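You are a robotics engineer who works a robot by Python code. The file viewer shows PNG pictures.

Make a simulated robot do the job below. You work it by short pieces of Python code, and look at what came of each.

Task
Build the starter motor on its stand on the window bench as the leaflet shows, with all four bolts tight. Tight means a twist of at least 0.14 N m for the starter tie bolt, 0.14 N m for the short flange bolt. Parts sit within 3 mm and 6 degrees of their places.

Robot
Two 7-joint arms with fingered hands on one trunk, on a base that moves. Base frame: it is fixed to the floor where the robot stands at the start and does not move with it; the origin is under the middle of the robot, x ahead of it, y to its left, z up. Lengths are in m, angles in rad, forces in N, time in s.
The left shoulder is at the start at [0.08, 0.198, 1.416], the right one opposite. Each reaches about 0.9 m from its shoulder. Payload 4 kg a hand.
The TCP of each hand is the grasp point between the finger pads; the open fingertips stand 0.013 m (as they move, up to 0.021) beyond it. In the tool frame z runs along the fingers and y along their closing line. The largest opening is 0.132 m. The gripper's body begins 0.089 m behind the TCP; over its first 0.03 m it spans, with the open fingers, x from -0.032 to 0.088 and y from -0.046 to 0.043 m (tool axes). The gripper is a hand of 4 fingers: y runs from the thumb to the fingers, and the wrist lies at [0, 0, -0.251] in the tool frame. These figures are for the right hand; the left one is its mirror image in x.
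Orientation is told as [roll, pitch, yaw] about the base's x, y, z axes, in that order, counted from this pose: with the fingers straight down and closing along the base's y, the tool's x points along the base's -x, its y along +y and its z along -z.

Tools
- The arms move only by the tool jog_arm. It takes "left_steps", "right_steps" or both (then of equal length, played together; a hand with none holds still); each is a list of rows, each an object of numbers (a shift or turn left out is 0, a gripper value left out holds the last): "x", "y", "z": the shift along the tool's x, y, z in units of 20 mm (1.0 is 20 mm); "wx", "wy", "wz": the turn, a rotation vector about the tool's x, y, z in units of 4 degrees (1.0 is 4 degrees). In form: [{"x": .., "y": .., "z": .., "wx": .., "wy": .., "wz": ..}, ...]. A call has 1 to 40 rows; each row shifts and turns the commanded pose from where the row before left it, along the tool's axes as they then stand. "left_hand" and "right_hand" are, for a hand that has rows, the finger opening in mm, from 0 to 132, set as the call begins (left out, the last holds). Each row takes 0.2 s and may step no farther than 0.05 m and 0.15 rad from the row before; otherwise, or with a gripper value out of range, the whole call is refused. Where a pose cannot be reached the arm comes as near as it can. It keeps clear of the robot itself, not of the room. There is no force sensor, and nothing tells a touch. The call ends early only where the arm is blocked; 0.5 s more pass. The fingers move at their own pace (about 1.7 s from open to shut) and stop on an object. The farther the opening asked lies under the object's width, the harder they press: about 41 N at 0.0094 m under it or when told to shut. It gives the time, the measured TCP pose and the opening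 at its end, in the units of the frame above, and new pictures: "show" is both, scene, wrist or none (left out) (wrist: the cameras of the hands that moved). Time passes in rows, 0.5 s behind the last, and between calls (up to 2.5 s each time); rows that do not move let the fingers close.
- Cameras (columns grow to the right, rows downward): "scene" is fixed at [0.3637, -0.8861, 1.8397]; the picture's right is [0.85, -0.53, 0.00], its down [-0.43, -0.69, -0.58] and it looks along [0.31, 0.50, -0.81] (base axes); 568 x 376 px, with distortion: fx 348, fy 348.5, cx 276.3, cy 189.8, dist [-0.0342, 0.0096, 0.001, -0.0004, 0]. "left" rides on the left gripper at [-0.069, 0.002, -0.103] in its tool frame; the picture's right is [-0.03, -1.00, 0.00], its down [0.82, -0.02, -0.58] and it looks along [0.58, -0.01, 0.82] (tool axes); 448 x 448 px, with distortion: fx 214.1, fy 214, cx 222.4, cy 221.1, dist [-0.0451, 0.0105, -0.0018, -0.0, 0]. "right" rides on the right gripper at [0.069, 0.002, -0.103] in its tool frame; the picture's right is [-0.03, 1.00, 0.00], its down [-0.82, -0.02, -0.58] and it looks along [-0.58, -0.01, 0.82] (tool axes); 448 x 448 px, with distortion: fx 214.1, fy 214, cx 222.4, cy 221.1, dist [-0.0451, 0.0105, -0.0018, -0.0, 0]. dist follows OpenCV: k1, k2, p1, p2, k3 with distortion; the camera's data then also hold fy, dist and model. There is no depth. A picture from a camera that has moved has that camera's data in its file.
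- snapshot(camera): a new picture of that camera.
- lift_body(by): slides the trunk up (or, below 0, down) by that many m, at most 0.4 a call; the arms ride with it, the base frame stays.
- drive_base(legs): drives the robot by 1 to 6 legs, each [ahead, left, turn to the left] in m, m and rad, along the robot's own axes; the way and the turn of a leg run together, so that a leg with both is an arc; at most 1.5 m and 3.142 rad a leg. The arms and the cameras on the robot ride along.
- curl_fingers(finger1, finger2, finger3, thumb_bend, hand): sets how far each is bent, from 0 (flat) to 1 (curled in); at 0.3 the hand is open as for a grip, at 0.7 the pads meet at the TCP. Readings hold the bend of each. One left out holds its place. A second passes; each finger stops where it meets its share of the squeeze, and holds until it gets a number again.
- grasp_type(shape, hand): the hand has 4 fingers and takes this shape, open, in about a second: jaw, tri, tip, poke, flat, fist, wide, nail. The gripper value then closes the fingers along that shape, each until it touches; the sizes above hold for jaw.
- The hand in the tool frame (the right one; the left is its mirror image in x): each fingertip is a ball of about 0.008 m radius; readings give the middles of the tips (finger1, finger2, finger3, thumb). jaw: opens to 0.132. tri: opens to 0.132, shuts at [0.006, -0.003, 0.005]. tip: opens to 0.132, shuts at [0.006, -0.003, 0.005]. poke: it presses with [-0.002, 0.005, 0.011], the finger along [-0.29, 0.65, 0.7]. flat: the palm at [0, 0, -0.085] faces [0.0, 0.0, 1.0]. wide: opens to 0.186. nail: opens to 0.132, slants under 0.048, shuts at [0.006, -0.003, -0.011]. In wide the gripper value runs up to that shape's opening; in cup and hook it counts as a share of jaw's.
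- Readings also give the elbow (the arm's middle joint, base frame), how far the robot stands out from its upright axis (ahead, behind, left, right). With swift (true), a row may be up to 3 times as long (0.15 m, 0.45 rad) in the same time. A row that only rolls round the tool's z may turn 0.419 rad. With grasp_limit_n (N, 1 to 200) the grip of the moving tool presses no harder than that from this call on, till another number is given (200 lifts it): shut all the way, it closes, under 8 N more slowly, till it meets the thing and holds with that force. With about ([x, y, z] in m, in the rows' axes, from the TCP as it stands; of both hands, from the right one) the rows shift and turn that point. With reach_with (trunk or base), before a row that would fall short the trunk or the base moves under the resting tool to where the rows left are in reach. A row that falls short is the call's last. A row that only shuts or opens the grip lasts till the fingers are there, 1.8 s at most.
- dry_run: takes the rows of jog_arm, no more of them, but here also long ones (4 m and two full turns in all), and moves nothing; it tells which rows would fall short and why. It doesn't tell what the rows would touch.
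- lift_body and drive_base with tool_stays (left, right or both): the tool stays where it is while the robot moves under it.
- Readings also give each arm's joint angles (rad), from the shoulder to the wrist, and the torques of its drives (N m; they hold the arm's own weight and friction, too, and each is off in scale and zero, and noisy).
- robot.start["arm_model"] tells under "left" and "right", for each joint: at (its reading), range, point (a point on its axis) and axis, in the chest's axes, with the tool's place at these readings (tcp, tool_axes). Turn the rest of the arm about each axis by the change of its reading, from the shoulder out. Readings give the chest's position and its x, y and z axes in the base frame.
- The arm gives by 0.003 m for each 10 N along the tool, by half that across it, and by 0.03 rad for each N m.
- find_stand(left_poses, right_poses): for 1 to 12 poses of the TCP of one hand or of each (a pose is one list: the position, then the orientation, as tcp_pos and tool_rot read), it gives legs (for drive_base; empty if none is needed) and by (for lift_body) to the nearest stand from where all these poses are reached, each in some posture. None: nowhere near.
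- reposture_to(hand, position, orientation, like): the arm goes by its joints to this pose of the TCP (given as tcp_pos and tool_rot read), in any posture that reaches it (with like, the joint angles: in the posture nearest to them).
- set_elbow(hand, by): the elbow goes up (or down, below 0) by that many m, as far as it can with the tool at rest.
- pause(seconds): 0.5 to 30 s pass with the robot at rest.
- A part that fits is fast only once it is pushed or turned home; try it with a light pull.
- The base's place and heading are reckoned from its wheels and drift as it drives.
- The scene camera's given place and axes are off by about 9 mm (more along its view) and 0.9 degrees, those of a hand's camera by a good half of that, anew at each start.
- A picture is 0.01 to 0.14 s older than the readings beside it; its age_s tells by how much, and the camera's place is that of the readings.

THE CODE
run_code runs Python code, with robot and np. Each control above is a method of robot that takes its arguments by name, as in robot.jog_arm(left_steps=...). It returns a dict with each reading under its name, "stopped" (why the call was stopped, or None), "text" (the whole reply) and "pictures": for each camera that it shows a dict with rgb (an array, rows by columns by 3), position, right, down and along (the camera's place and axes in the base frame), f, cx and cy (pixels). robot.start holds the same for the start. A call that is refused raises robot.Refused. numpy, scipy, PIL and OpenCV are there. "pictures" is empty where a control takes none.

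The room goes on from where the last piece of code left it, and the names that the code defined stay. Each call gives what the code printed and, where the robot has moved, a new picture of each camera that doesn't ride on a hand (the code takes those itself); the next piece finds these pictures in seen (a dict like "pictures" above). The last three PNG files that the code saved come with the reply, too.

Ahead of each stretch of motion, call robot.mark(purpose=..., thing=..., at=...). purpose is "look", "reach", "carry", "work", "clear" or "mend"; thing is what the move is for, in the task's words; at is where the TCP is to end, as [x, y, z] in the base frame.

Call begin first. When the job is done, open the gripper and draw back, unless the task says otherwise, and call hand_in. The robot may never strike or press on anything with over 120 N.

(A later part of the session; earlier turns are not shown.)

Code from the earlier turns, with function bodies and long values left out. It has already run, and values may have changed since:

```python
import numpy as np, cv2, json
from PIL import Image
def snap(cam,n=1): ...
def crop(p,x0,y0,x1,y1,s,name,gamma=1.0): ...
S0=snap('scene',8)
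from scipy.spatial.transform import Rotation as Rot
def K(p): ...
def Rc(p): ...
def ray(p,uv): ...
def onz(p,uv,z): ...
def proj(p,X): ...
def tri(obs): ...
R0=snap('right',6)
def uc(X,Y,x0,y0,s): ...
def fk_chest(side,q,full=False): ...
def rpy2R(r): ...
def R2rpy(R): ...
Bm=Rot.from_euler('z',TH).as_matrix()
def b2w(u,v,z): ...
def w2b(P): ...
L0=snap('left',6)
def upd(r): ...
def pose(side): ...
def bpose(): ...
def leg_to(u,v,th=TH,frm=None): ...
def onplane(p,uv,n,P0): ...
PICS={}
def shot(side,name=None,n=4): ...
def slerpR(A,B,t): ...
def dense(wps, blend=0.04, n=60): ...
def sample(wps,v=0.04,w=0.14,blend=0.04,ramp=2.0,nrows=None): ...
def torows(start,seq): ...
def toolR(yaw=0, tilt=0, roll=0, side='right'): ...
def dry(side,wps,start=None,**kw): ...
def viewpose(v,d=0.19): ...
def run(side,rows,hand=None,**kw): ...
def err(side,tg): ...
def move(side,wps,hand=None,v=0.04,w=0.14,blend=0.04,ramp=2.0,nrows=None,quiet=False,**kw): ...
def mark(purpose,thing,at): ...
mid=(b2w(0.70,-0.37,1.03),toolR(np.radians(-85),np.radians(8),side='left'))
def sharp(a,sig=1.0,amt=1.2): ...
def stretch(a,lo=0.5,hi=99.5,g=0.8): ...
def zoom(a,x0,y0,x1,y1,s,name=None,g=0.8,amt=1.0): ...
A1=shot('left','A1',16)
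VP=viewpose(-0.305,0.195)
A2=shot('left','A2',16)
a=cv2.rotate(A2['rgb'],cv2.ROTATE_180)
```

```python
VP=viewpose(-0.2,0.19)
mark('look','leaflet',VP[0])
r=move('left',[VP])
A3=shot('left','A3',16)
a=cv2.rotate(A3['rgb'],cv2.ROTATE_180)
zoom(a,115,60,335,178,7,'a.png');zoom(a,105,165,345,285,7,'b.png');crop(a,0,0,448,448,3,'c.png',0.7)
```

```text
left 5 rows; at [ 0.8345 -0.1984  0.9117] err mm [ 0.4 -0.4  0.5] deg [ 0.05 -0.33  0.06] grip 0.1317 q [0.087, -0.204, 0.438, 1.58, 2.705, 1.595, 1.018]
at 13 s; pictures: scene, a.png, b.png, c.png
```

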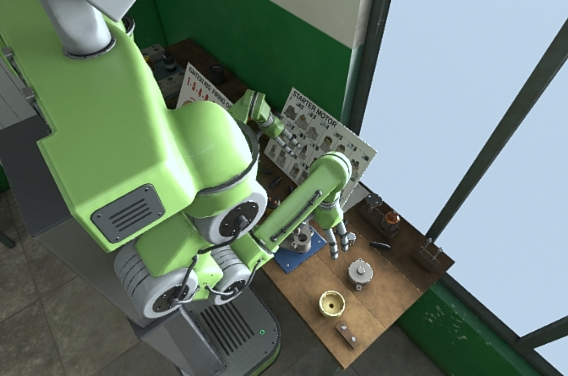

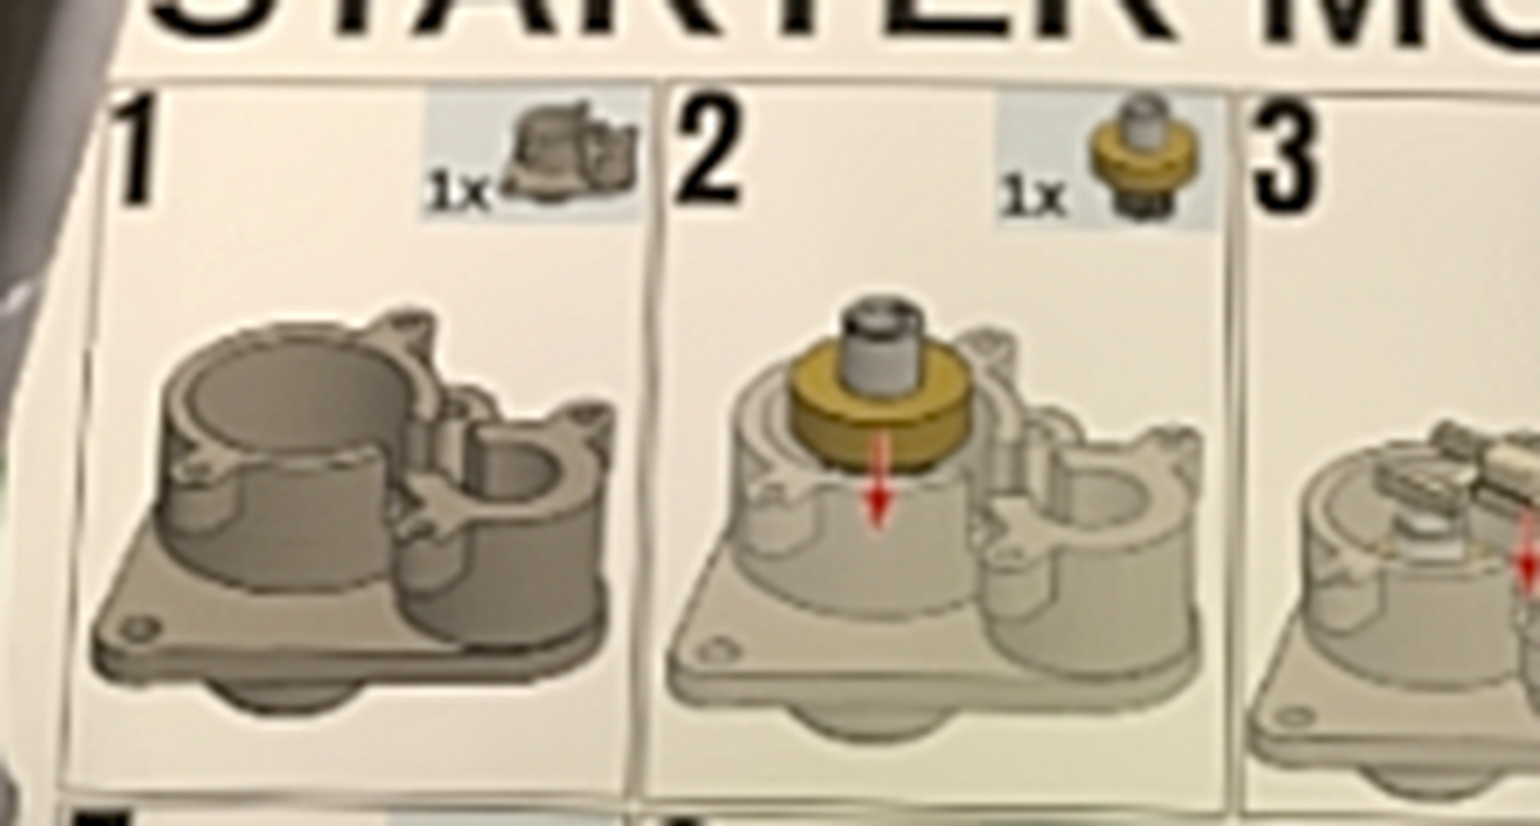

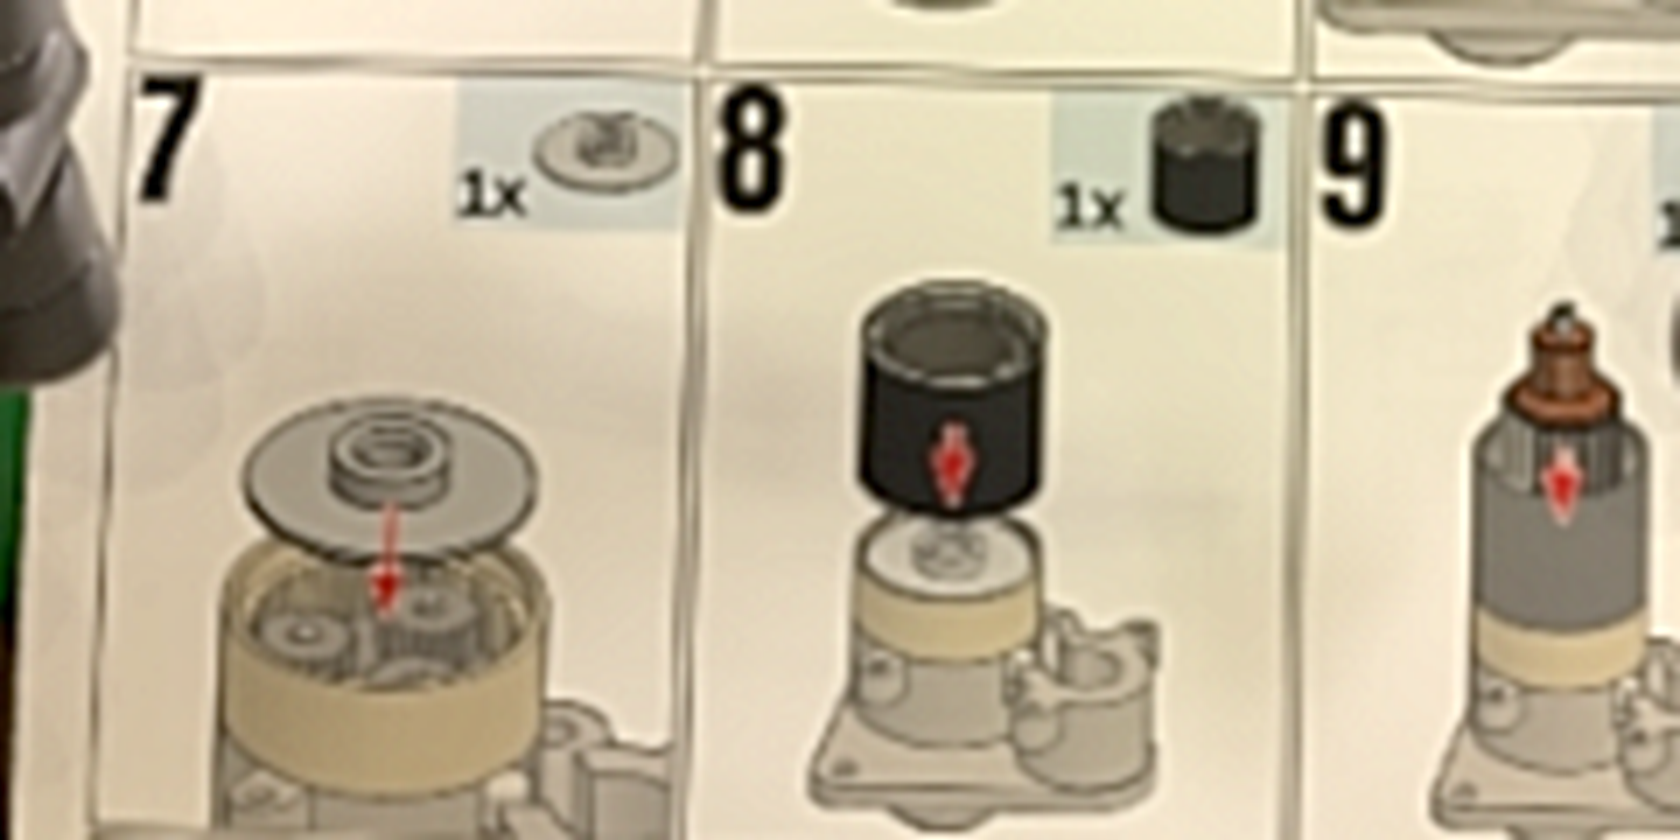

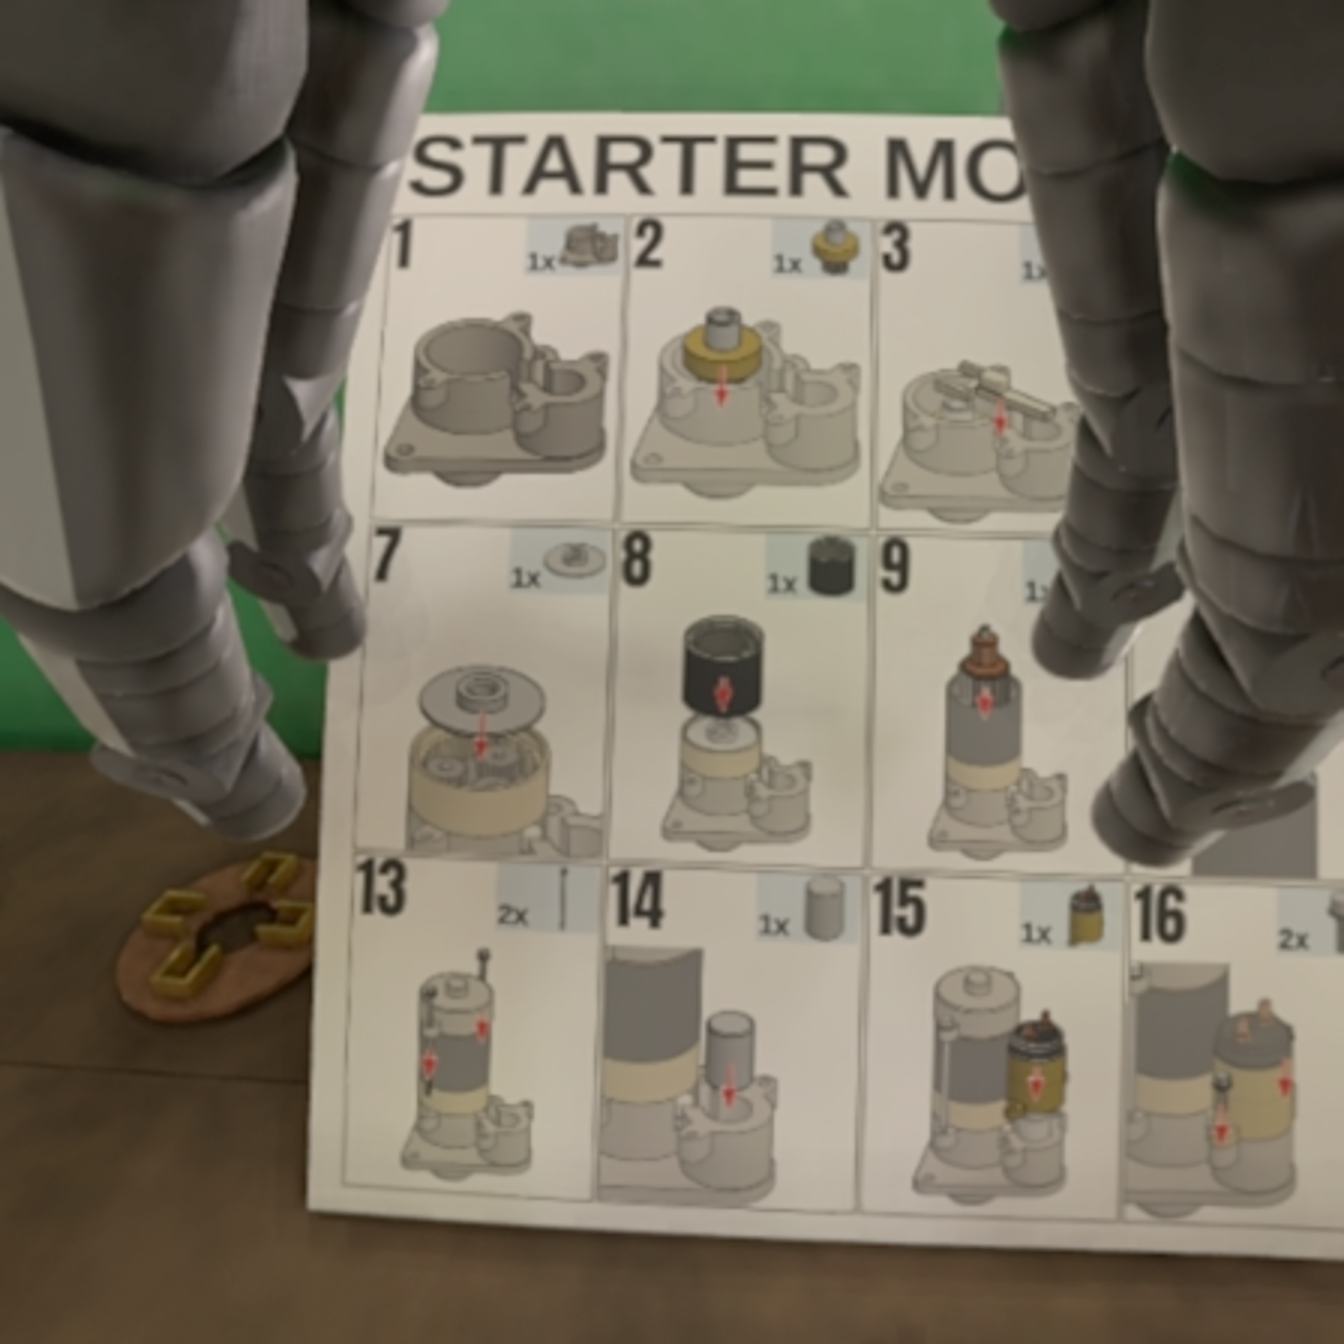

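```python
def move2(lw,rw,lh=None,rh=None,v=0.04,w=0.14,blend=0.04,ramp=2.0,check=False,**kw):
    sl,sr=pose('left'),pose('right')
    n=max(len(sample([sl]+lw,v=v,w=w,blend=blend,ramp=ramp)),len(sample([sr]+rw,v=v,w=w,blend=blend,ramp=ramp)))
    a=torows(sl,sample([sl]+lw,v=v,w=w,blend=blend,ramp=ramp,nrows=n)); b=torows(sr,sample([sr]+rw,v=v,w=w,blend=blend,ramp=ramp,nrows=n))
    if check:
        print(n,robot.dry_run(left_steps=a[:40],right_steps=b[:40])['text'].split('\n')[:-2]); return
    for i in range(0,n,40):
        k=dict(left_steps=a[i:i+40],right_steps=b[i:i+40])
        if i==0:
            if lh is not None:k['left_hand']=float(lh)
            if rh is not None:k['right_hand']=float(rh)
        r=upd(robot.jog_arm(**k,**kw))
        if r['stopped']: break
    for s,wp in (('left',lw),('right',rw)):
        e=err(s,wp[-1]); print(s,n,'rows; at',w2b(pose(s)[0]),'err mm',e[0].round(1),'deg',e[1].round(2),'grip',r[s+'_grip_width'],'q',r[s+'_joint angles'])
    return r
def BP(u,v,z,yaw=0,tilt=0,side='left',roll=0): return (b2w(u,v,z),toolR(np.radians(yaw),np.radians(tilt),np.radians(roll),side))
lw=[BP(0.61,-0.21,0.96,0,0)]
rw=[BP(0.66,-0.86,0.96,60,0,'right')]
move2(lw,rw,check=True)
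```

```text
10 ["right hand would fall short: row 3, 4, 5, 6, 7, 8, 9, 10 (row 3: the arm would meet the robot's body; short by 0.032 m and 0.14 rad; another posture of the arm reaches the last pose; with reach_with the robot looks for a place from which the rows are in reach)"]
at 13 s; pictures: scene
```

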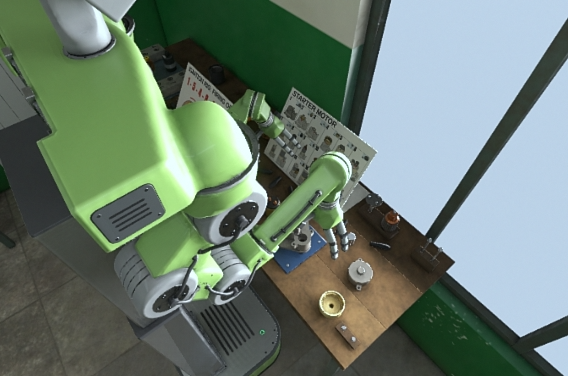

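```python
def dry2(side,wps,**kw):
    start=pose(side); rows=torows(start,sample([start]+wps,**kw))
    print(len(rows),'rows:',robot.dry_run(**{side+'_steps':rows[:40]})['text'].split('\n')[0])
dry2('right',[BP(0.73,-0.68,0.98,15,0,'right'),BP(0.70,-0.86,0.96,60,0,'right')],blend=0.1)
dry2('right',[BP(0.72,-0.86,0.96,60,0,'right')],blend=0.1)
dry2('right',[BP(0.73,-0.68,0.98,15,0,'right'),BP(0.66,-0.86,0.96,60,0,'right')],blend=0.1)
```

```text
11 rows: every row is in reach
10 rows: right hand would fall short: row 3, 4, 5, 6, 7, 8, 9, 10 (row 3: the arm would meet the robot's body; short by 0.031 m and 0.122 rad; another posture of the arm reaches the last pose; with reach_with the robot looks for a place from which the rows are in reach)
11 rows: every row is in reach
at 13 s; pictures: scene
```

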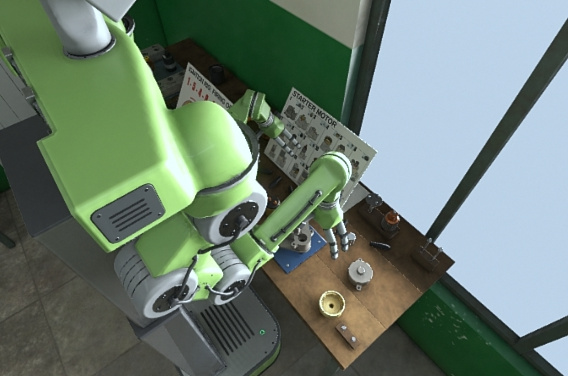

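```python
lw=[BP(0.61,-0.21,0.97,0,0)]
rw=[BP(0.73,-0.68,0.99,15,0,'right'),BP(0.68,-0.87,0.99,60,0,'right')]
mark('reach','drive pinion',lw[-1][0])
move2(lw,rw,blend=0.1)
L2=shot('left','L2',6);R2=shot('right','R2',6)
crop(L2,0,0,448,448,3,'a.png',0.7);crop(R2,0,0,448,448,3,'b.png',0.7)
```

```text
left 11 rows; at [ 0.6107 -0.2112  0.9712] err mm [ 0.7 -1.2  1.2] deg [-0.11 -0.29  0.15] grip 0.1317 q [0.073, -0.787, 0.922, 1.836, 2.101, 2.574, 0.464]
right 11 rows; at [ 0.6786 -0.869   0.9904] err mm [-1.4  1.   0.4] deg [ 0.33  0.01 -0.01] grip 0.1316 q [0.675, -0.415, 1.381, 0.869, 2.29, 2.325, -1.016]
at 16 s; pictures: scene, a.png, b.png
```

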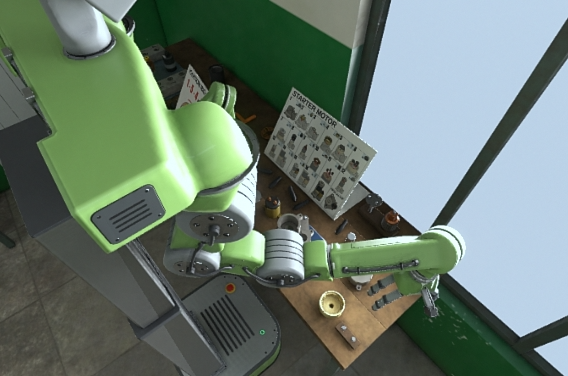

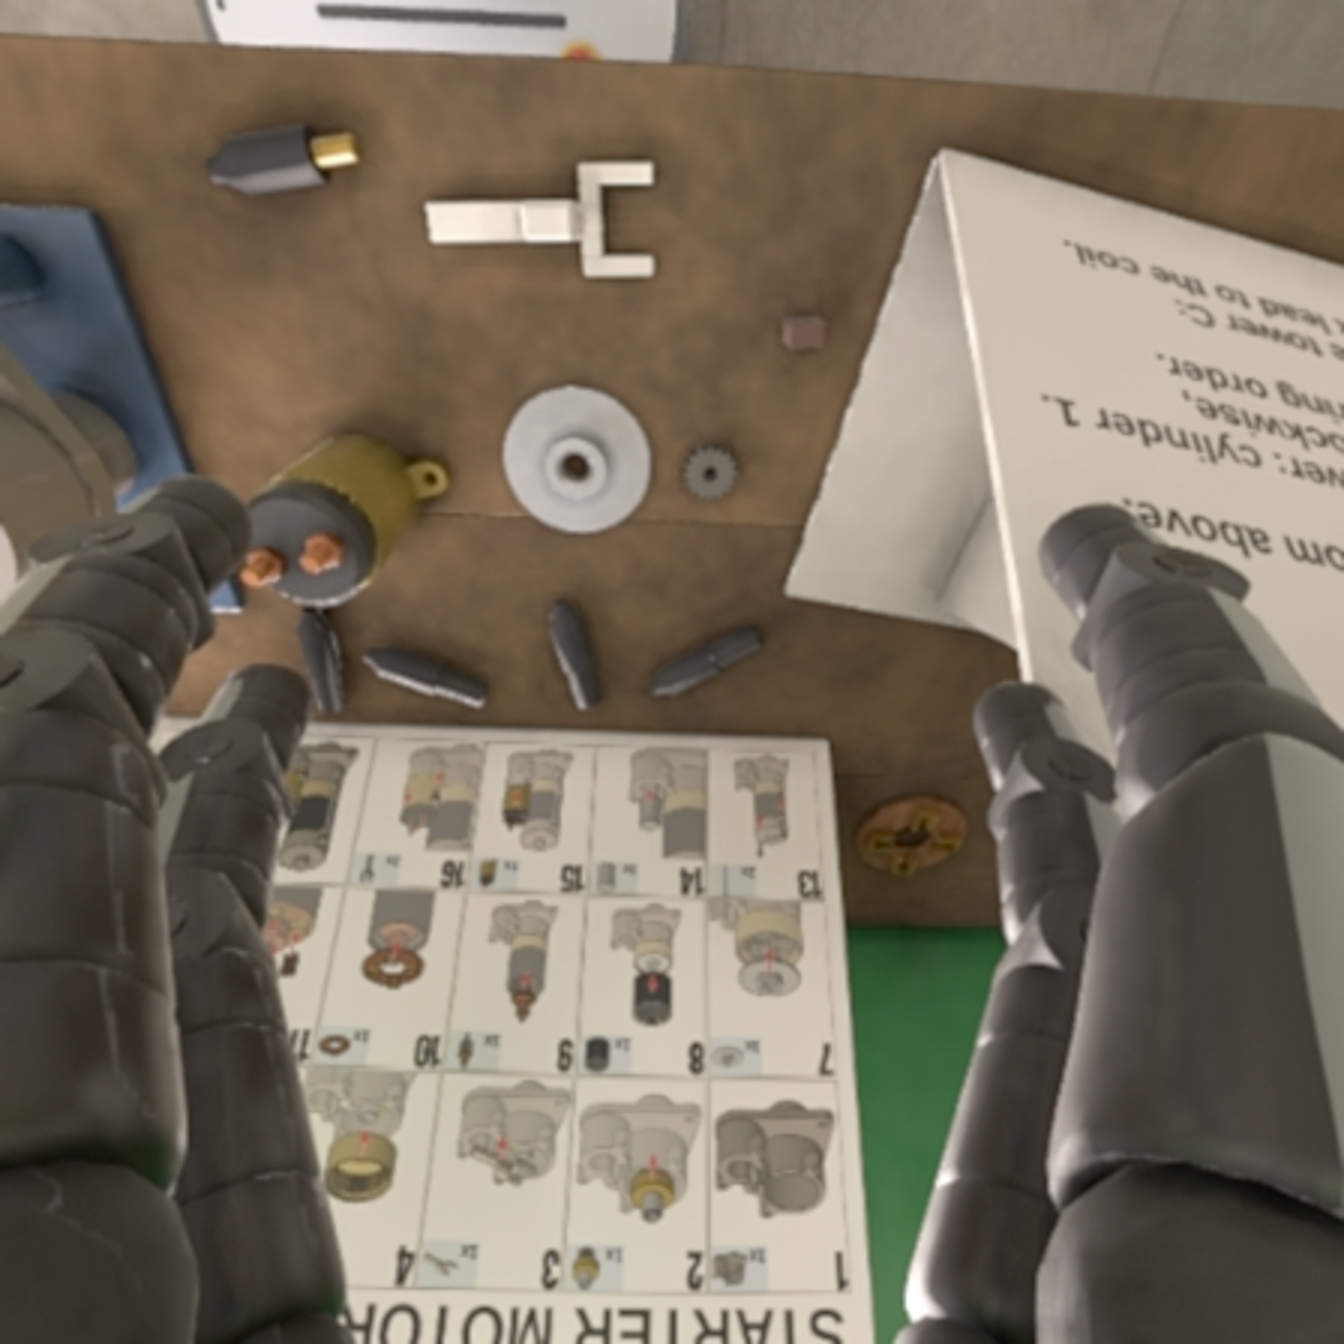

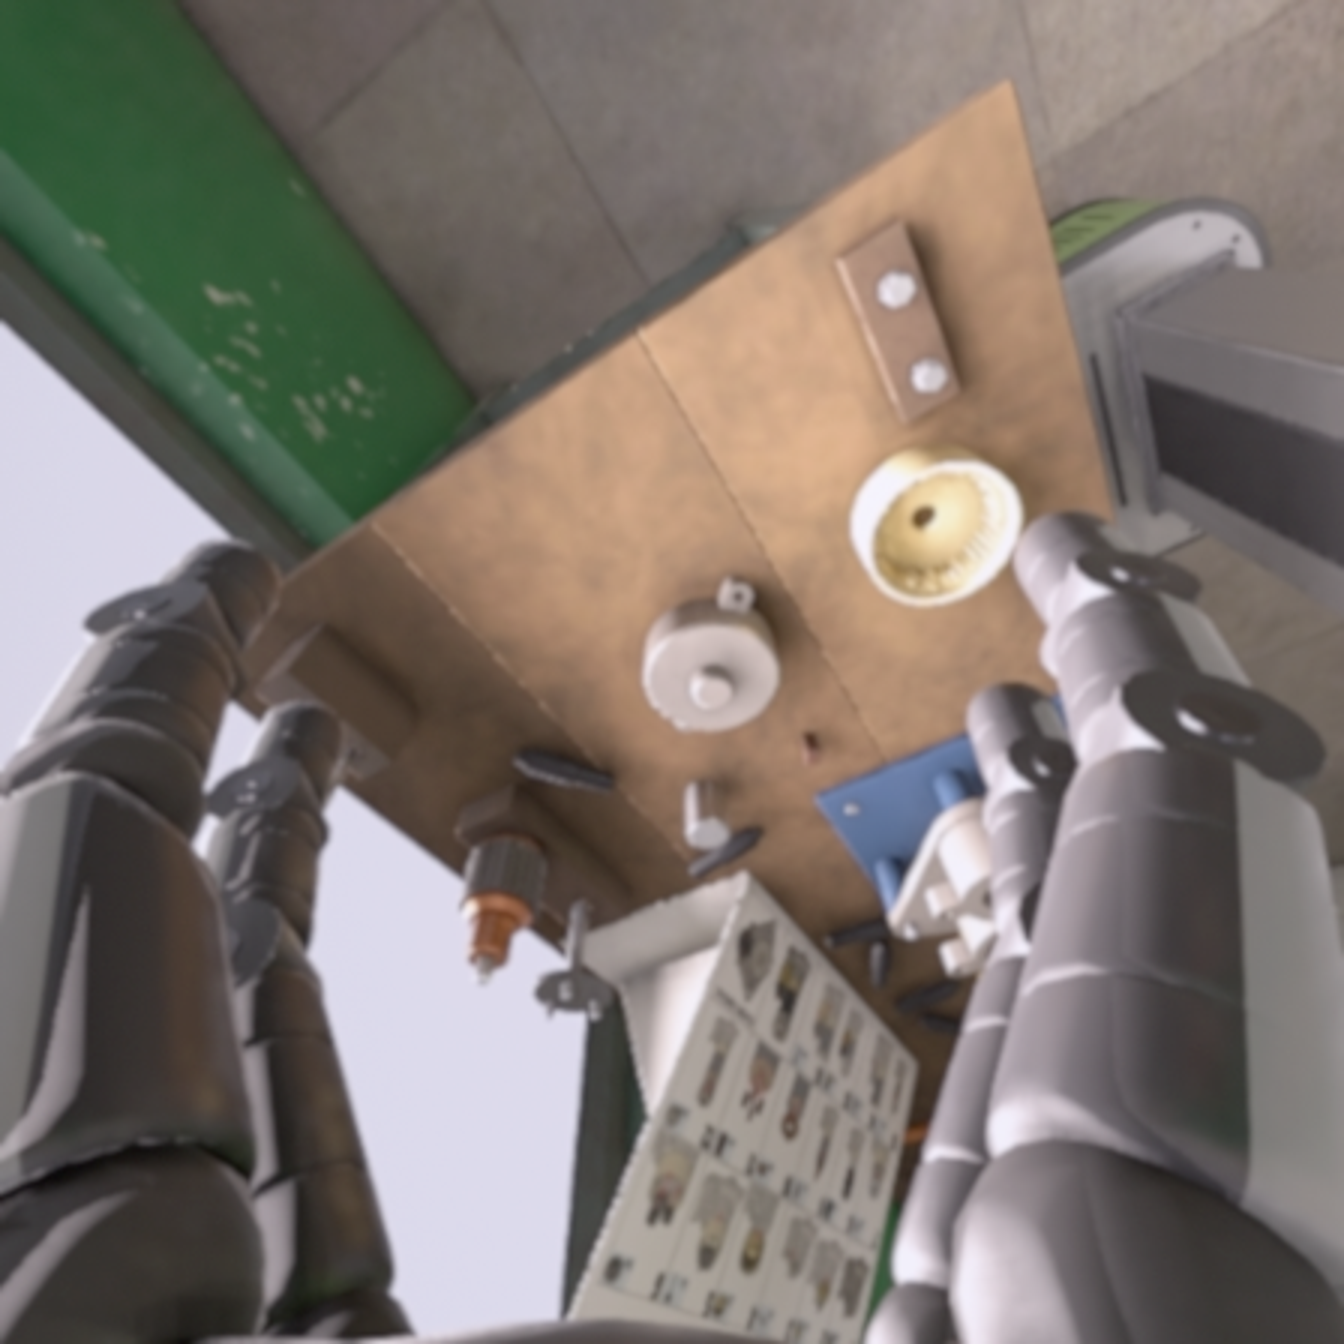

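```python
from scipy.optimize import least_squares
CAL={'left':np.zeros(6),'right':np.zeros(6),'scene':np.zeros(6)}   # camera-frame shift (m) and turn (rad)
DRIFT={0:np.zeros(3),1:np.zeros(3)}  # per stand: odometry frame -> room frame (dx,dy,dth about base)
STAND=[1]
S0['side']='scene';S0['stand']=1;S0['name']='S0';S0['base']=np.zeros(3)
for n,p,s in (('R0',R0,'right'),('L0',L0,'left')):
    p.update(side=s,stand=0,name=n,base=np.array(robot.start['robot x, y, heading']),P=np.array(robot.start[s+'_tcp_pos']),R=rpy2R(robot.start[s+'_tool_rot'])); PICS[n]=p
PICS['S0']=S0
for p in PICS.values(): p.setdefault('stand',1); p.setdefault('dp',np.zeros(6))
PIV=b2w(0.645,-0.475,0)
def driftT(d):
    Rz=Rot.from_euler('z',d[2]).as_matrix(); return Rz,PIV-Rz@PIV+np.array([d[0],d[1],0])
def cam(p,cal=None,drift=None,dp=None):
    # calibrated camera in bench axes (u,v,z) of the room frame
    c=CAL[p['side']] if cal is None else cal; d=DRIFT[p['stand']] if drift is None else drift; dp=p['dp'] if dp is None else dp
    if '_R' not in p: p['_R']=Rc(p)
    R=p['_R']; o=np.array(p['position'])+R@c[:3]; R=R@Rot.from_rotvec(c[3:]).as_matrix()
    if p['side']!='scene':
        Q=Rot.from_rotvec(dp[3:]).as_matrix(); o=p['P']+dp[:3]+Q@(o-p['P']); R=Q@R
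        Rz,t=driftT(d); o=Rz@o+t; R=Rz@R
    return Bm.T@o,Bm.T@R
def pj(p,X,c=None):
    o,R=c or cam(p); X=np.atleast_2d(X); q=(X-o)@R; z=np.maximum(q[:,2],1e-3); x=q[:,0]/z;y=q[:,1]/z
    k1,k2,p1,p2,k3=p['dist']; r2=np.minimum(x*x+y*y,9); f=1+k1*r2+k2*r2*r2
    xd=x*f+2*p1*x*y+p2*(r2+2*x*x); yd=y*f+p1*(r2+2*y*y)+2*p2*x*y
    return np.c_[p['f']*xd+p['cx'],p['fy']*yd+p['cy']]
def und(p,uv):
    uv=np.atleast_2d(np.array(uv,float))
    n=cv2.undistortPointsIter(uv.reshape(-1,1,2),K(p),np.array(p['dist'],float),None,None,(3,30,1e-9)).reshape(-1,2)
    return np.c_[n,np.ones(len(n))]
def bz(p,uv,z,c=None):
    o,R=c or cam(p); d=und(p,uv)@R.T; X=o+d*((z-o[2])/d[:,2])[:,None]
    return X[0] if np.ndim(uv)==1 else X
def tr(obs):
    A=np.zeros((3,3));b=np.zeros(3)
    for p,uv in obs:
        o,R=cam(p);d=R@und(p,uv)[0];d/=np.linalg.norm(d);M=np.eye(3)-np.outer(d,d);A+=M;b+=M@o
    X=np.linalg.solve(A,b)
    return X,[list(np.round(pj(p,X)[0]-uv,1)) for p,uv in obs]
def ortho(p,z,u0,u1,v0,v1,res=0.001,interp=cv2.INTER_CUBIC,img=None):
    # picture as the robot sees the bench: up = deeper (u), left = +v
    U,V=np.meshgrid(np.arange(u1,u0-1e-9,-res),np.arange(v1,v0-1e-9,-res),indexing='ij')
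    uv=pj(p,np.c_[U.ravel(),V.ravel(),np.full(U.size,z)]).astype(np.float32)
    return cv2.remap(p['rgb'] if img is None else img,uv[:,0].reshape(U.shape),uv[:,1].reshape(U.shape),interp)
L1=PICS['L1'];R1=PICS['R1']
for n,a,b in [('planet',(232,167),(709,472)),('dischole',(311,168),(576,466)),('ignc',(179,250),(943,150)),('solear',(396,158),(429,479)),('forkc',(384,296),(427,203))]:
    print(n,tr([(L1,uc(*a,0,0,2)),(L2,uc(*b,0,0,3))]))
ims=[ortho(p,0.755,0.48,0.85,-0.95,0.0,0.001) for p in (L1,L2,R1,R2)]
Image.fromarray(np.vstack([np.hstack(ims[:2]),np.hstack(ims[2:])])).save('a.png')
```

```text
planet (array([ 0.6502, -0.1881,  0.7731]), [[np.float64(4.6), np.float64(3.6)], [np.float64(3.7), np.float64(4.1)]])
dischole (array([ 0.6492, -0.2517,  0.773 ]), [[np.float64(3.9), np.float64(3.9)], [np.float64(3.7), np.float64(4.2)]])
ignc (array([ 0.5374, -0.0548,  0.6389]), [[np.float64(9.8), np.float64(12.1)], [np.float64(4.3), np.float64(21.3)]])
solear (array([ 0.6561, -0.3211,  0.7773]), [[np.float64(3.4), np.float64(4.7)], [np.float64(4.3), np.float64(4.5)]])
forkc (array([ 0.5472, -0.3036,  0.7774]), [[np.float64(2.1), np.float64(3.3)], [np.float64(4.5), np.float64(6.1)]])
at 16 s; pictures: a.png
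```

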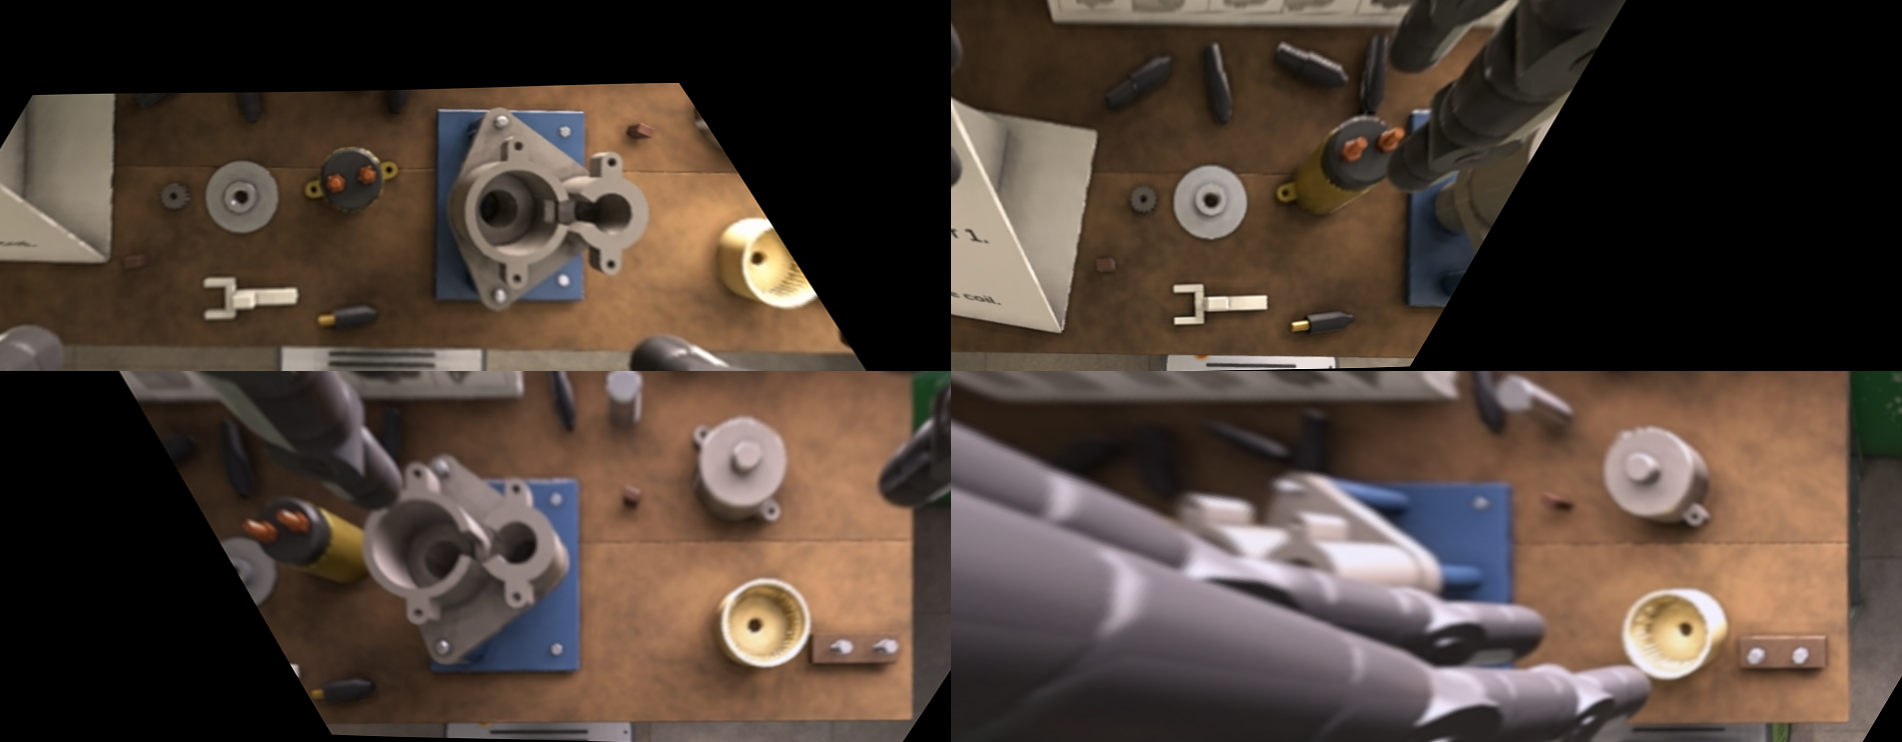

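```python
ZT=0.757
def fingermask(p):
    m=np.ones(p['rgb'].shape[:2],np.uint8)*255
    if p['side']=='scene': return m
    if 'mask' in p: return p['mask']
    cv2.fillPoly(m,[np.array([[0,185],[45,160],[85,150],[95,175],[88,205],[112,225],[105,300],[128,447],[0,447]])],0)
    cv2.fillPoly(m,[np.array([[447,215],[420,175],[365,160],[340,175],[342,220],[318,228],[322,310],[282,447],[447,447]])],0)
    m[436:]=0
    return m
def hp(g,m,s1=1.0,s2=7):
    g=np.log(g.astype(np.float32)+8); m=m.astype(np.float32)
    return (cv2.GaussianBlur(g*m,(0,0),s1)/(cv2.GaussianBlur(m,(0,0),s1)+1e-6)-cv2.GaussianBlur(g*m,(0,0),s2)/(cv2.GaussianBlur(m,(0,0),s2)+1e-6))*m
def woodortho(p,z,reg,res):
    o=ortho(p,z,*reg,res); m=ortho(p,z,*reg,res,cv2.INTER_NEAREST,fingermask(p))>0
    U,V=np.meshgrid(np.arange(reg[1],reg[0]-1e-9,-res),np.arange(reg[3],reg[2]-1e-9,-res),indexing='ij')
    oo,R=cam(p); q=(np.dstack([U,V,np.full(U.shape,z)])-oo)@R
    m&=(q[...,2]>0.03)&(np.hypot(q[...,0],q[...,1])<1.6*q[...,2])
    f=cv2.GaussianBlur(o,(0,0),0.8).astype(float)+1
    rg=f[...,0]/f[...,1]; gb=f[...,1]/f[...,2]
    wood=(rg>1.17)&(rg<1.62)&(gb>1.1)&(gb<1.85)
    m&=wood&(U>0.506)&(U<1.02)&(V>-0.9)
    m=cv2.erode(m.astype(np.uint8),np.ones((7,7),np.uint8))>0
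    return hp(o.astype(float).mean(2),m),m
def match_table(pa,pb,z=None,reg=(0.48,1.05,-0.95,0.6),res=0.001,half=20,srch=8,thr=0.7,step=22):
    z=z or ZT
    A,ma=woodortho(pa,z,reg,res);B,mb=woodortho(pb,z,reg,res); out=[]
    H,W=A.shape; k=half+srch
    for i in range(k,H-k-1,step):
        for j in range(k,W-k-1,step):
            if ma[i-half:i+half+1,j-half:j+half+1].mean()<0.9 or mb[i-half:i+half+1,j-half:j+half+1].mean()<0.9: continue
            c=cv2.matchTemplate(B[i-k:i+k+1,j-k:j+k+1],A[i-half:i+half+1,j-half:j+half+1],cv2.TM_CCOEFF_NORMED)
            a,b=np.unravel_index(c.argmax(),c.shape)
            if c[a,b]<thr or min(a,b)==0 or max(a,b)==2*srch: continue
            w=c[a-1:a+2,b-1:b+2]; g=np.array([w[2,1]-w[0,1],w[1,2]-w[1,0]])/2
            Hs=np.array([[w[2,1]+w[0,1]-2*w[1,1],(w[2,2]+w[0,0]-w[0,2]-w[2,0])/4],[0,w[1,2]+w[1,0]-2*w[1,1]]]);Hs[1,0]=Hs[0,1]
            ev=np.linalg.eigvalsh(-Hs)
            if ev[0]<0.01: continue
            d=-np.linalg.solve(Hs,g)
            if np.abs(d).max()>1: continue
            Xa=np.array([reg[1]-i*res,reg[3]-j*res,z]); Xb=Xa-np.array([a-srch+d[0],b-srch+d[1],0])*res
            out.append((pj(pa,Xa)[0],pj(pb,Xb)[0],c[a,b],(Xb-Xa)[:2]))
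    return out
for a,b in [('L1','L2'),('L1','R1'),('R1','R2'),('L2','A3'),('L2','A2'),('L1','R2'),('R2','A1'),('R1','A1'),('S0','R1'),('S0','R2'),('S0','L2')]:
    m=match_table(PICS[a],PICS[b],srch=26,thr=0.6)
    if m: print(a,b,len(m),np.median([x[3] for x in m],0)*1000,np.std([x[3] for x in m],0)*1000,np.mean([x[2] for x in m]))
    else: print(a,b,0)
ims=[woodortho(p,ZT,(0.48,0.85,-0.95,0.0),0.001)[0] for p in (L1,L2,R1,R2)]
Image.fromarray(np.clip(128+1500*np.vstack([np.hstack(ims[:2]),np.hstack(ims[2:])]),0,255).astype(np.uint8)).save('a.png')
```

```text
L1 L2 34 [ -7.8585 -15.8839] [0.8179 0.9734] 0.8637929
L1 R1 34 [-0.3651 -1.2592] [2.9009 0.7471] 0.84027064
R1 R2 84 [-1.9306 14.4582] [0.6206 1.357 ] 0.862146
L2 A3 1 [-12.2807   3.175 ] [0. 0.] 0.7587373
L2 A2 0
L1 R2 4 [-0.4152 12.7215] [0.5333 0.5055] 0.84769374
R2 A1 2 [-13.6103 -24.7108] [0.1868 0.1113] 0.8631078
R1 A1 2 [-14.5326 -10.2682] [0.0428 0.0538] 0.7471633
S0 R1 74 [-1.7652 15.926 ] [3.5601 3.4589] 0.85397315
S0 R2 27 [-2.4725 24.519 ] [2.2269 8.5936] 0.8912671
S0 L2 1 [-9.0113 12.1692] [0. 0.] 0.7065667
at 16 s; pictures: a.png
```

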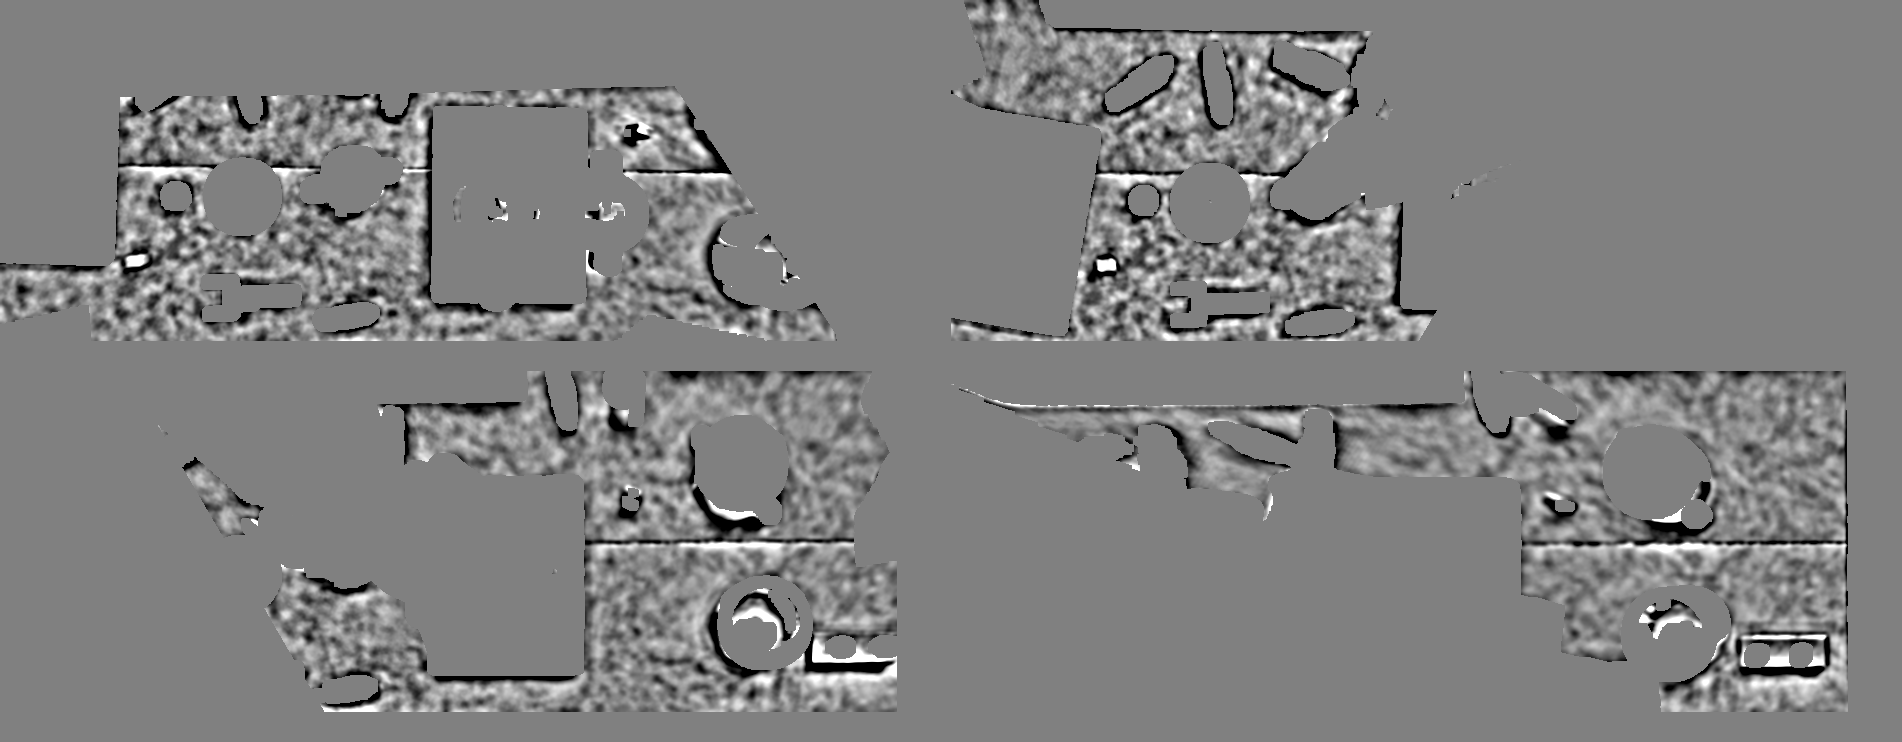

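```python
LP=np.array([0.895,0.46,0.0])  # leaflet plane: u at z=.885, lean, yaw
def leafplane(lp):
    n=np.array([-np.cos(lp[1])*np.cos(lp[2]),-np.cos(lp[1])*np.sin(lp[2]),np.sin(lp[1])]); e1=np.array([-np.sin(lp[2]),np.cos(lp[2]),0]); e2=np.cross(e1,n)
    if e2[2]<0:e2=-e2
    return np.array([lp[0],-0.3,0.885]),n,e1,e2
def leaf_ortho(p,res=0.001):
    o,n,e1,e2=leafplane(LP); a,b=np.meshgrid(np.arange(0.15,-0.135,-res),np.arange(0.2,-0.21,-res),indexing='ij')
    X=o+a[...,None]*e2+b[...,None]*e1; uv=pj(p,X.reshape(-1,3)).astype(np.float32).reshape(*a.shape,2)
    im=cv2.remap(p['rgb'],uv[...,0],uv[...,1],cv2.INTER_CUBIC); m=cv2.remap(fingermask(p),uv[...,0],uv[...,1],cv2.INTER_NEAREST)>0
    return hp(im.astype(float).mean(2),m,1.0,6),m,X
def subpix(c,thr,mincurv=0.01):
    a,b=np.unravel_index(c.argmax(),c.shape)
    if c[a,b]<thr or min(a,b)==0 or a==c.shape[0]-1 or b==c.shape[1]-1: return None
    w=c[a-1:a+2,b-1:b+2]; g=np.array([w[2,1]-w[0,1],w[1,2]-w[1,0]])/2
    Hs=np.array([[w[2,1]+w[0,1]-2*w[1,1],(w[2,2]+w[0,0]-w[0,2]-w[2,0])/4],[0,w[1,2]+w[1,0]-2*w[1,1]]]);Hs[1,0]=Hs[0,1]
    if np.linalg.eigvalsh(-Hs)[0]<mincurv: return None
    d=-np.linalg.solve(Hs,g)
    if np.abs(d).max()>1: return None
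    return np.array([a,b])+d,c[a,b]
def match_leaf(pa,pb,half=16,srch=15,thr=0.8,step=22):
    A,ma,X=leaf_ortho(pa);B,mb,_=leaf_ortho(pb);o,n,e1,e2=leafplane(LP);out=[];k=half+srch
    for i in range(k,A.shape[0]-k-1,step):
        for j in range(k,A.shape[1]-k-1,step):
            if ma[i-half:i+half+1,j-half:j+half+1].mean()<0.98 or mb[i-half:i+half+1,j-half:j+half+1].mean()<0.98: continue
            s=subpix(cv2.matchTemplate(B[i-k:i+k+1,j-k:j+k+1],A[i-half:i+half+1,j-half:j+half+1],cv2.TM_CCOEFF_NORMED),thr,0.02)
            if s is None: continue
            d=(s[0]-srch)*0.001; Xb=X[i,j]-d[0]*e2-d[1]*e1
            out.append((pj(pa,X[i,j])[0],pj(pb,Xb)[0],s[1],d))
    return out
MT={}
def addm(kind,a,b,**kw):
    m=(match_table if kind=='t' else match_leaf)(PICS[a],PICS[b],**kw)
    if len(m)>=3:
        d=np.array([x[3] for x in m]); md=np.median(d,0); m=[x for x in m if np.linalg.norm(x[3]-md)<0.009]
        if len(m)>=3:
            MT[(kind,a,b)]=(und(PICS[a],[x[0] for x in m]),und(PICS[b],[x[1] for x in m]))
            return len(m),(md*1000).round(1)
    return 0,None
EXTRA=[]
def solveBA(verbose=True,freecal=True,names=None,stands=None):
    global ZT,LP
    used=sorted({n for k in MT for n in k[1:]})
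    names=[n for n in (used if names is None else names) if PICS[n]['side']!='scene']; stands=[s for s in DRIFT if s!=1] if stands is None else stands
    keys=[k for k in MT if freecal or k[1] in names or k[2] in names]
    def unpack(x):
        cal={s:x[6*i:6*i+6] for i,s in enumerate(('left','right','scene'))} if freecal else CAL; k=22 if freecal else 0
        dr=dict(DRIFT); dp={}
        for s in stands: dr[s]=x[k:k+3];k+=3
        for n in names: dp[n]=x[k:k+6];k+=6
        return cal,(x[18] if freecal else ZT),(x[19:22] if freecal else LP),dr,dp
    def res(x,rep=False):
        cal,zt,lp,dr,dp=unpack(x); cs={}; R=[]
        for k in keys:
            for n in k[1:]:
                if n not in cs: p=PICS[n]; cs[n]=cam(p,cal[p['side']],dr[p['stand']],dp.get(n))
            na,nb=MT[k]; P0,nn=(np.array([0,0,zt]),np.array([0,0,1.])) if k[0]=='t' else leafplane(lp)[:2]
            Xs=[];ds=0
            for n,v in ((k[1],na),(k[2],nb)):
                o,Rr=cs[n]; d=v@Rr.T; t=((P0-o)@nn)/(d@nn); Xs.append(o+d*t[:,None]); ds=ds+(t/PICS[n]['f'])**2
            e=(Xs[0]-Xs[1])/np.sqrt(ds)[:,None]/0.25
            if rep: print(k,len(e),'rms px',round(float(np.sqrt((e**2).sum(1).mean())*0.25),2))
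            m=np.linalg.norm(e,axis=1,keepdims=True); e=e/np.sqrt(1+(m/2.5)**2)**0.9
            R.append(e.ravel()*min(1,np.sqrt(30/len(e))))
        if freecal:
            for s,k in (('left',1),('right',1),('scene',2)): R+=[cal[s][:3]/0.004/k,cal[s][3:]/0.008/k]
            for f in EXTRA: R.append(f(cal,zt,cs))
        for s in stands: R.append(dr[s]/np.array([0.02,0.02,0.03]))
        for n in names: R+=[dp[n][:3]/0.0004,dp[n][3:]/0.0015]
        return np.concatenate(R)
    x0=np.concatenate(([CAL['left'],CAL['right'],CAL['scene'],[ZT],LP] if freecal else [])+[DRIFT[s] for s in stands]+[PICS[n]['dp'] for n in names])
    so=least_squares(res,x0,x_scale=0.001,max_nfev=40)
    cal,zt,lp,dr,dp=unpack(so.x)
    if freecal: CAL.update({k:v.copy() for k,v in cal.items()}); ZT=float(zt);LP=lp.copy()
    DRIFT.update(dr)
    for n in names:PICS[n]['dp']=dp[n].copy()
    if verbose:
        if verbose>1: res(so.x,True)
        sd=np.sqrt(np.diag(np.linalg.pinv(so.jac.T@so.jac)))
        if freecal:
            for i,s in enumerate(('left','right','scene')): print(s,(CAL[s]*1000).round(1),'+-',(sd[6*i:6*i+6]*1000).round(1))
            print('ZT',round(ZT,4),round(sd[18],4),'LP',LP)
        for s in stands: print('drift',s,(DRIFT[s]*1000).round(1))
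        for n in names[-12:]: print(n,(PICS[n]['dp']*1000).round(1))
    return so
for a,b in [('L1','L2'),('L1','R1'),('R1','R2'),('L1','R2'),('S0','R1'),('S0','R2'),('S0','L1')]: print(a,b,addm('t',a,b,srch=26,thr=0.65))
for a,b in [('A1','A2'),('A2','A3'),('A1','A3'),('A3','L2'),('A2','L2'),('A1','S0'),('A2','S0'),('A2','R0'),('A3','R0')]: print(a,b,addm('l',a,b,srch=22,thr=0.7))
so=solveBA(2)
```

```text
L1 L2 (34, array([ -7.9, -15.9]))
L1 R1 (32, array([-0.1, -1.2]))
R1 R2 (81, array([-1.9, 14.5]))
L1 R2 (4, array([-0.4, 12.7]))
S0 R1 (71, array([-1.7, 15.9]))
S0 R2 (25, array([-2.5, 24.5]))
S0 L1 (17, array([-4.9, 17.4]))
A1 A2 (19, array([ 0.5, 19.1]))
A2 A3 (37, array([ 1. , 15.8]))
A1 A3 (0, None)
A3 L2 (69, array([-6.3,  1.4]))
A2 L2 (63, array([-7.1,  8. ]))
A1 S0 (34, array([ 8.3, 13.6]))
A2 S0 (31, array([10.6, 11.5]))
A2 R0 (33, array([-10.4,  -7. ]))
A3 R0 (38, array([-6.7, -8.6]))
('t', 'L1', 'L2') 34 rms px 0.39
('t', 'L1', 'R1') 32 rms px 0.27
('t', 'R1', 'R2') 81 rms px 0.37
('t', 'L1', 'R2') 4 rms px 0.31
('t', 'S0', 'R1') 71 rms px 0.24
('t', 'S0', 'R2') 25 rms px 0.1
('t', 'S0', 'L1') 17 rms px 0.35
('l', 'A1', 'A2') 19 rms px 0.25
('l', 'A2', 'A3') 37 rms px 0.23
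('l', 'A3', 'L2') 69 rms px 0.31
('l', 'A2', 'L2') 63 rms px 0.29
('l', 'A1', 'S0') 34 rms px 0.3
('l', 'A2', 'S0') 31 rms px 0.23
('l', 'A2', 'R0') 33 rms px 0.32
('l', 'A3', 'R0') 38 rms px 0.3
left [ 1.7  2.1 10.7  4.9 10.5 -2.5] +- [0.5 1.  0.9 1.6 1.4 1.3]
right [ 3.  -1.7  5.4  4.5 -1.1 11.5] +- [0.8 1.  1.1 1.3 1.6 1.6]
scene [ -0.   -0.7  -0.9  13.6 -13.9  10.4] +- [3.4 3.6 1.7 2.7 2.8 1.7]
ZT 0.7641 0.0014 LP [ 0.8802  0.5224 -0.0032]
drift 0 [ 0.7 -1.6 -0.1]
A1 [-0.4  0.3  0.8  1.  -0.3  0.7]
A2 [ 0.6  0.2 -0.3 -0.3 -0.1  1.1]
A3 [ 0.1 -0.2 -0.2  0.2  0.6 -0.1]
L1 [-0.   0.1 -0.5  0.7  0.1 -0.5]
L2 [-0.3 -0.1  0.3 -0.8  0.1 -0.2]
R0 [ 0.  -0.  -0.   0.2 -0.1 -0. ]
R1 [ 0.3 -0.  -0.3 -0.1  0.5 -0.4]
R2 [-0.2 -0.2  0.2  0.2 -0.1  0.1]
at 16 s; pictures: none, as the robot has not moved
```

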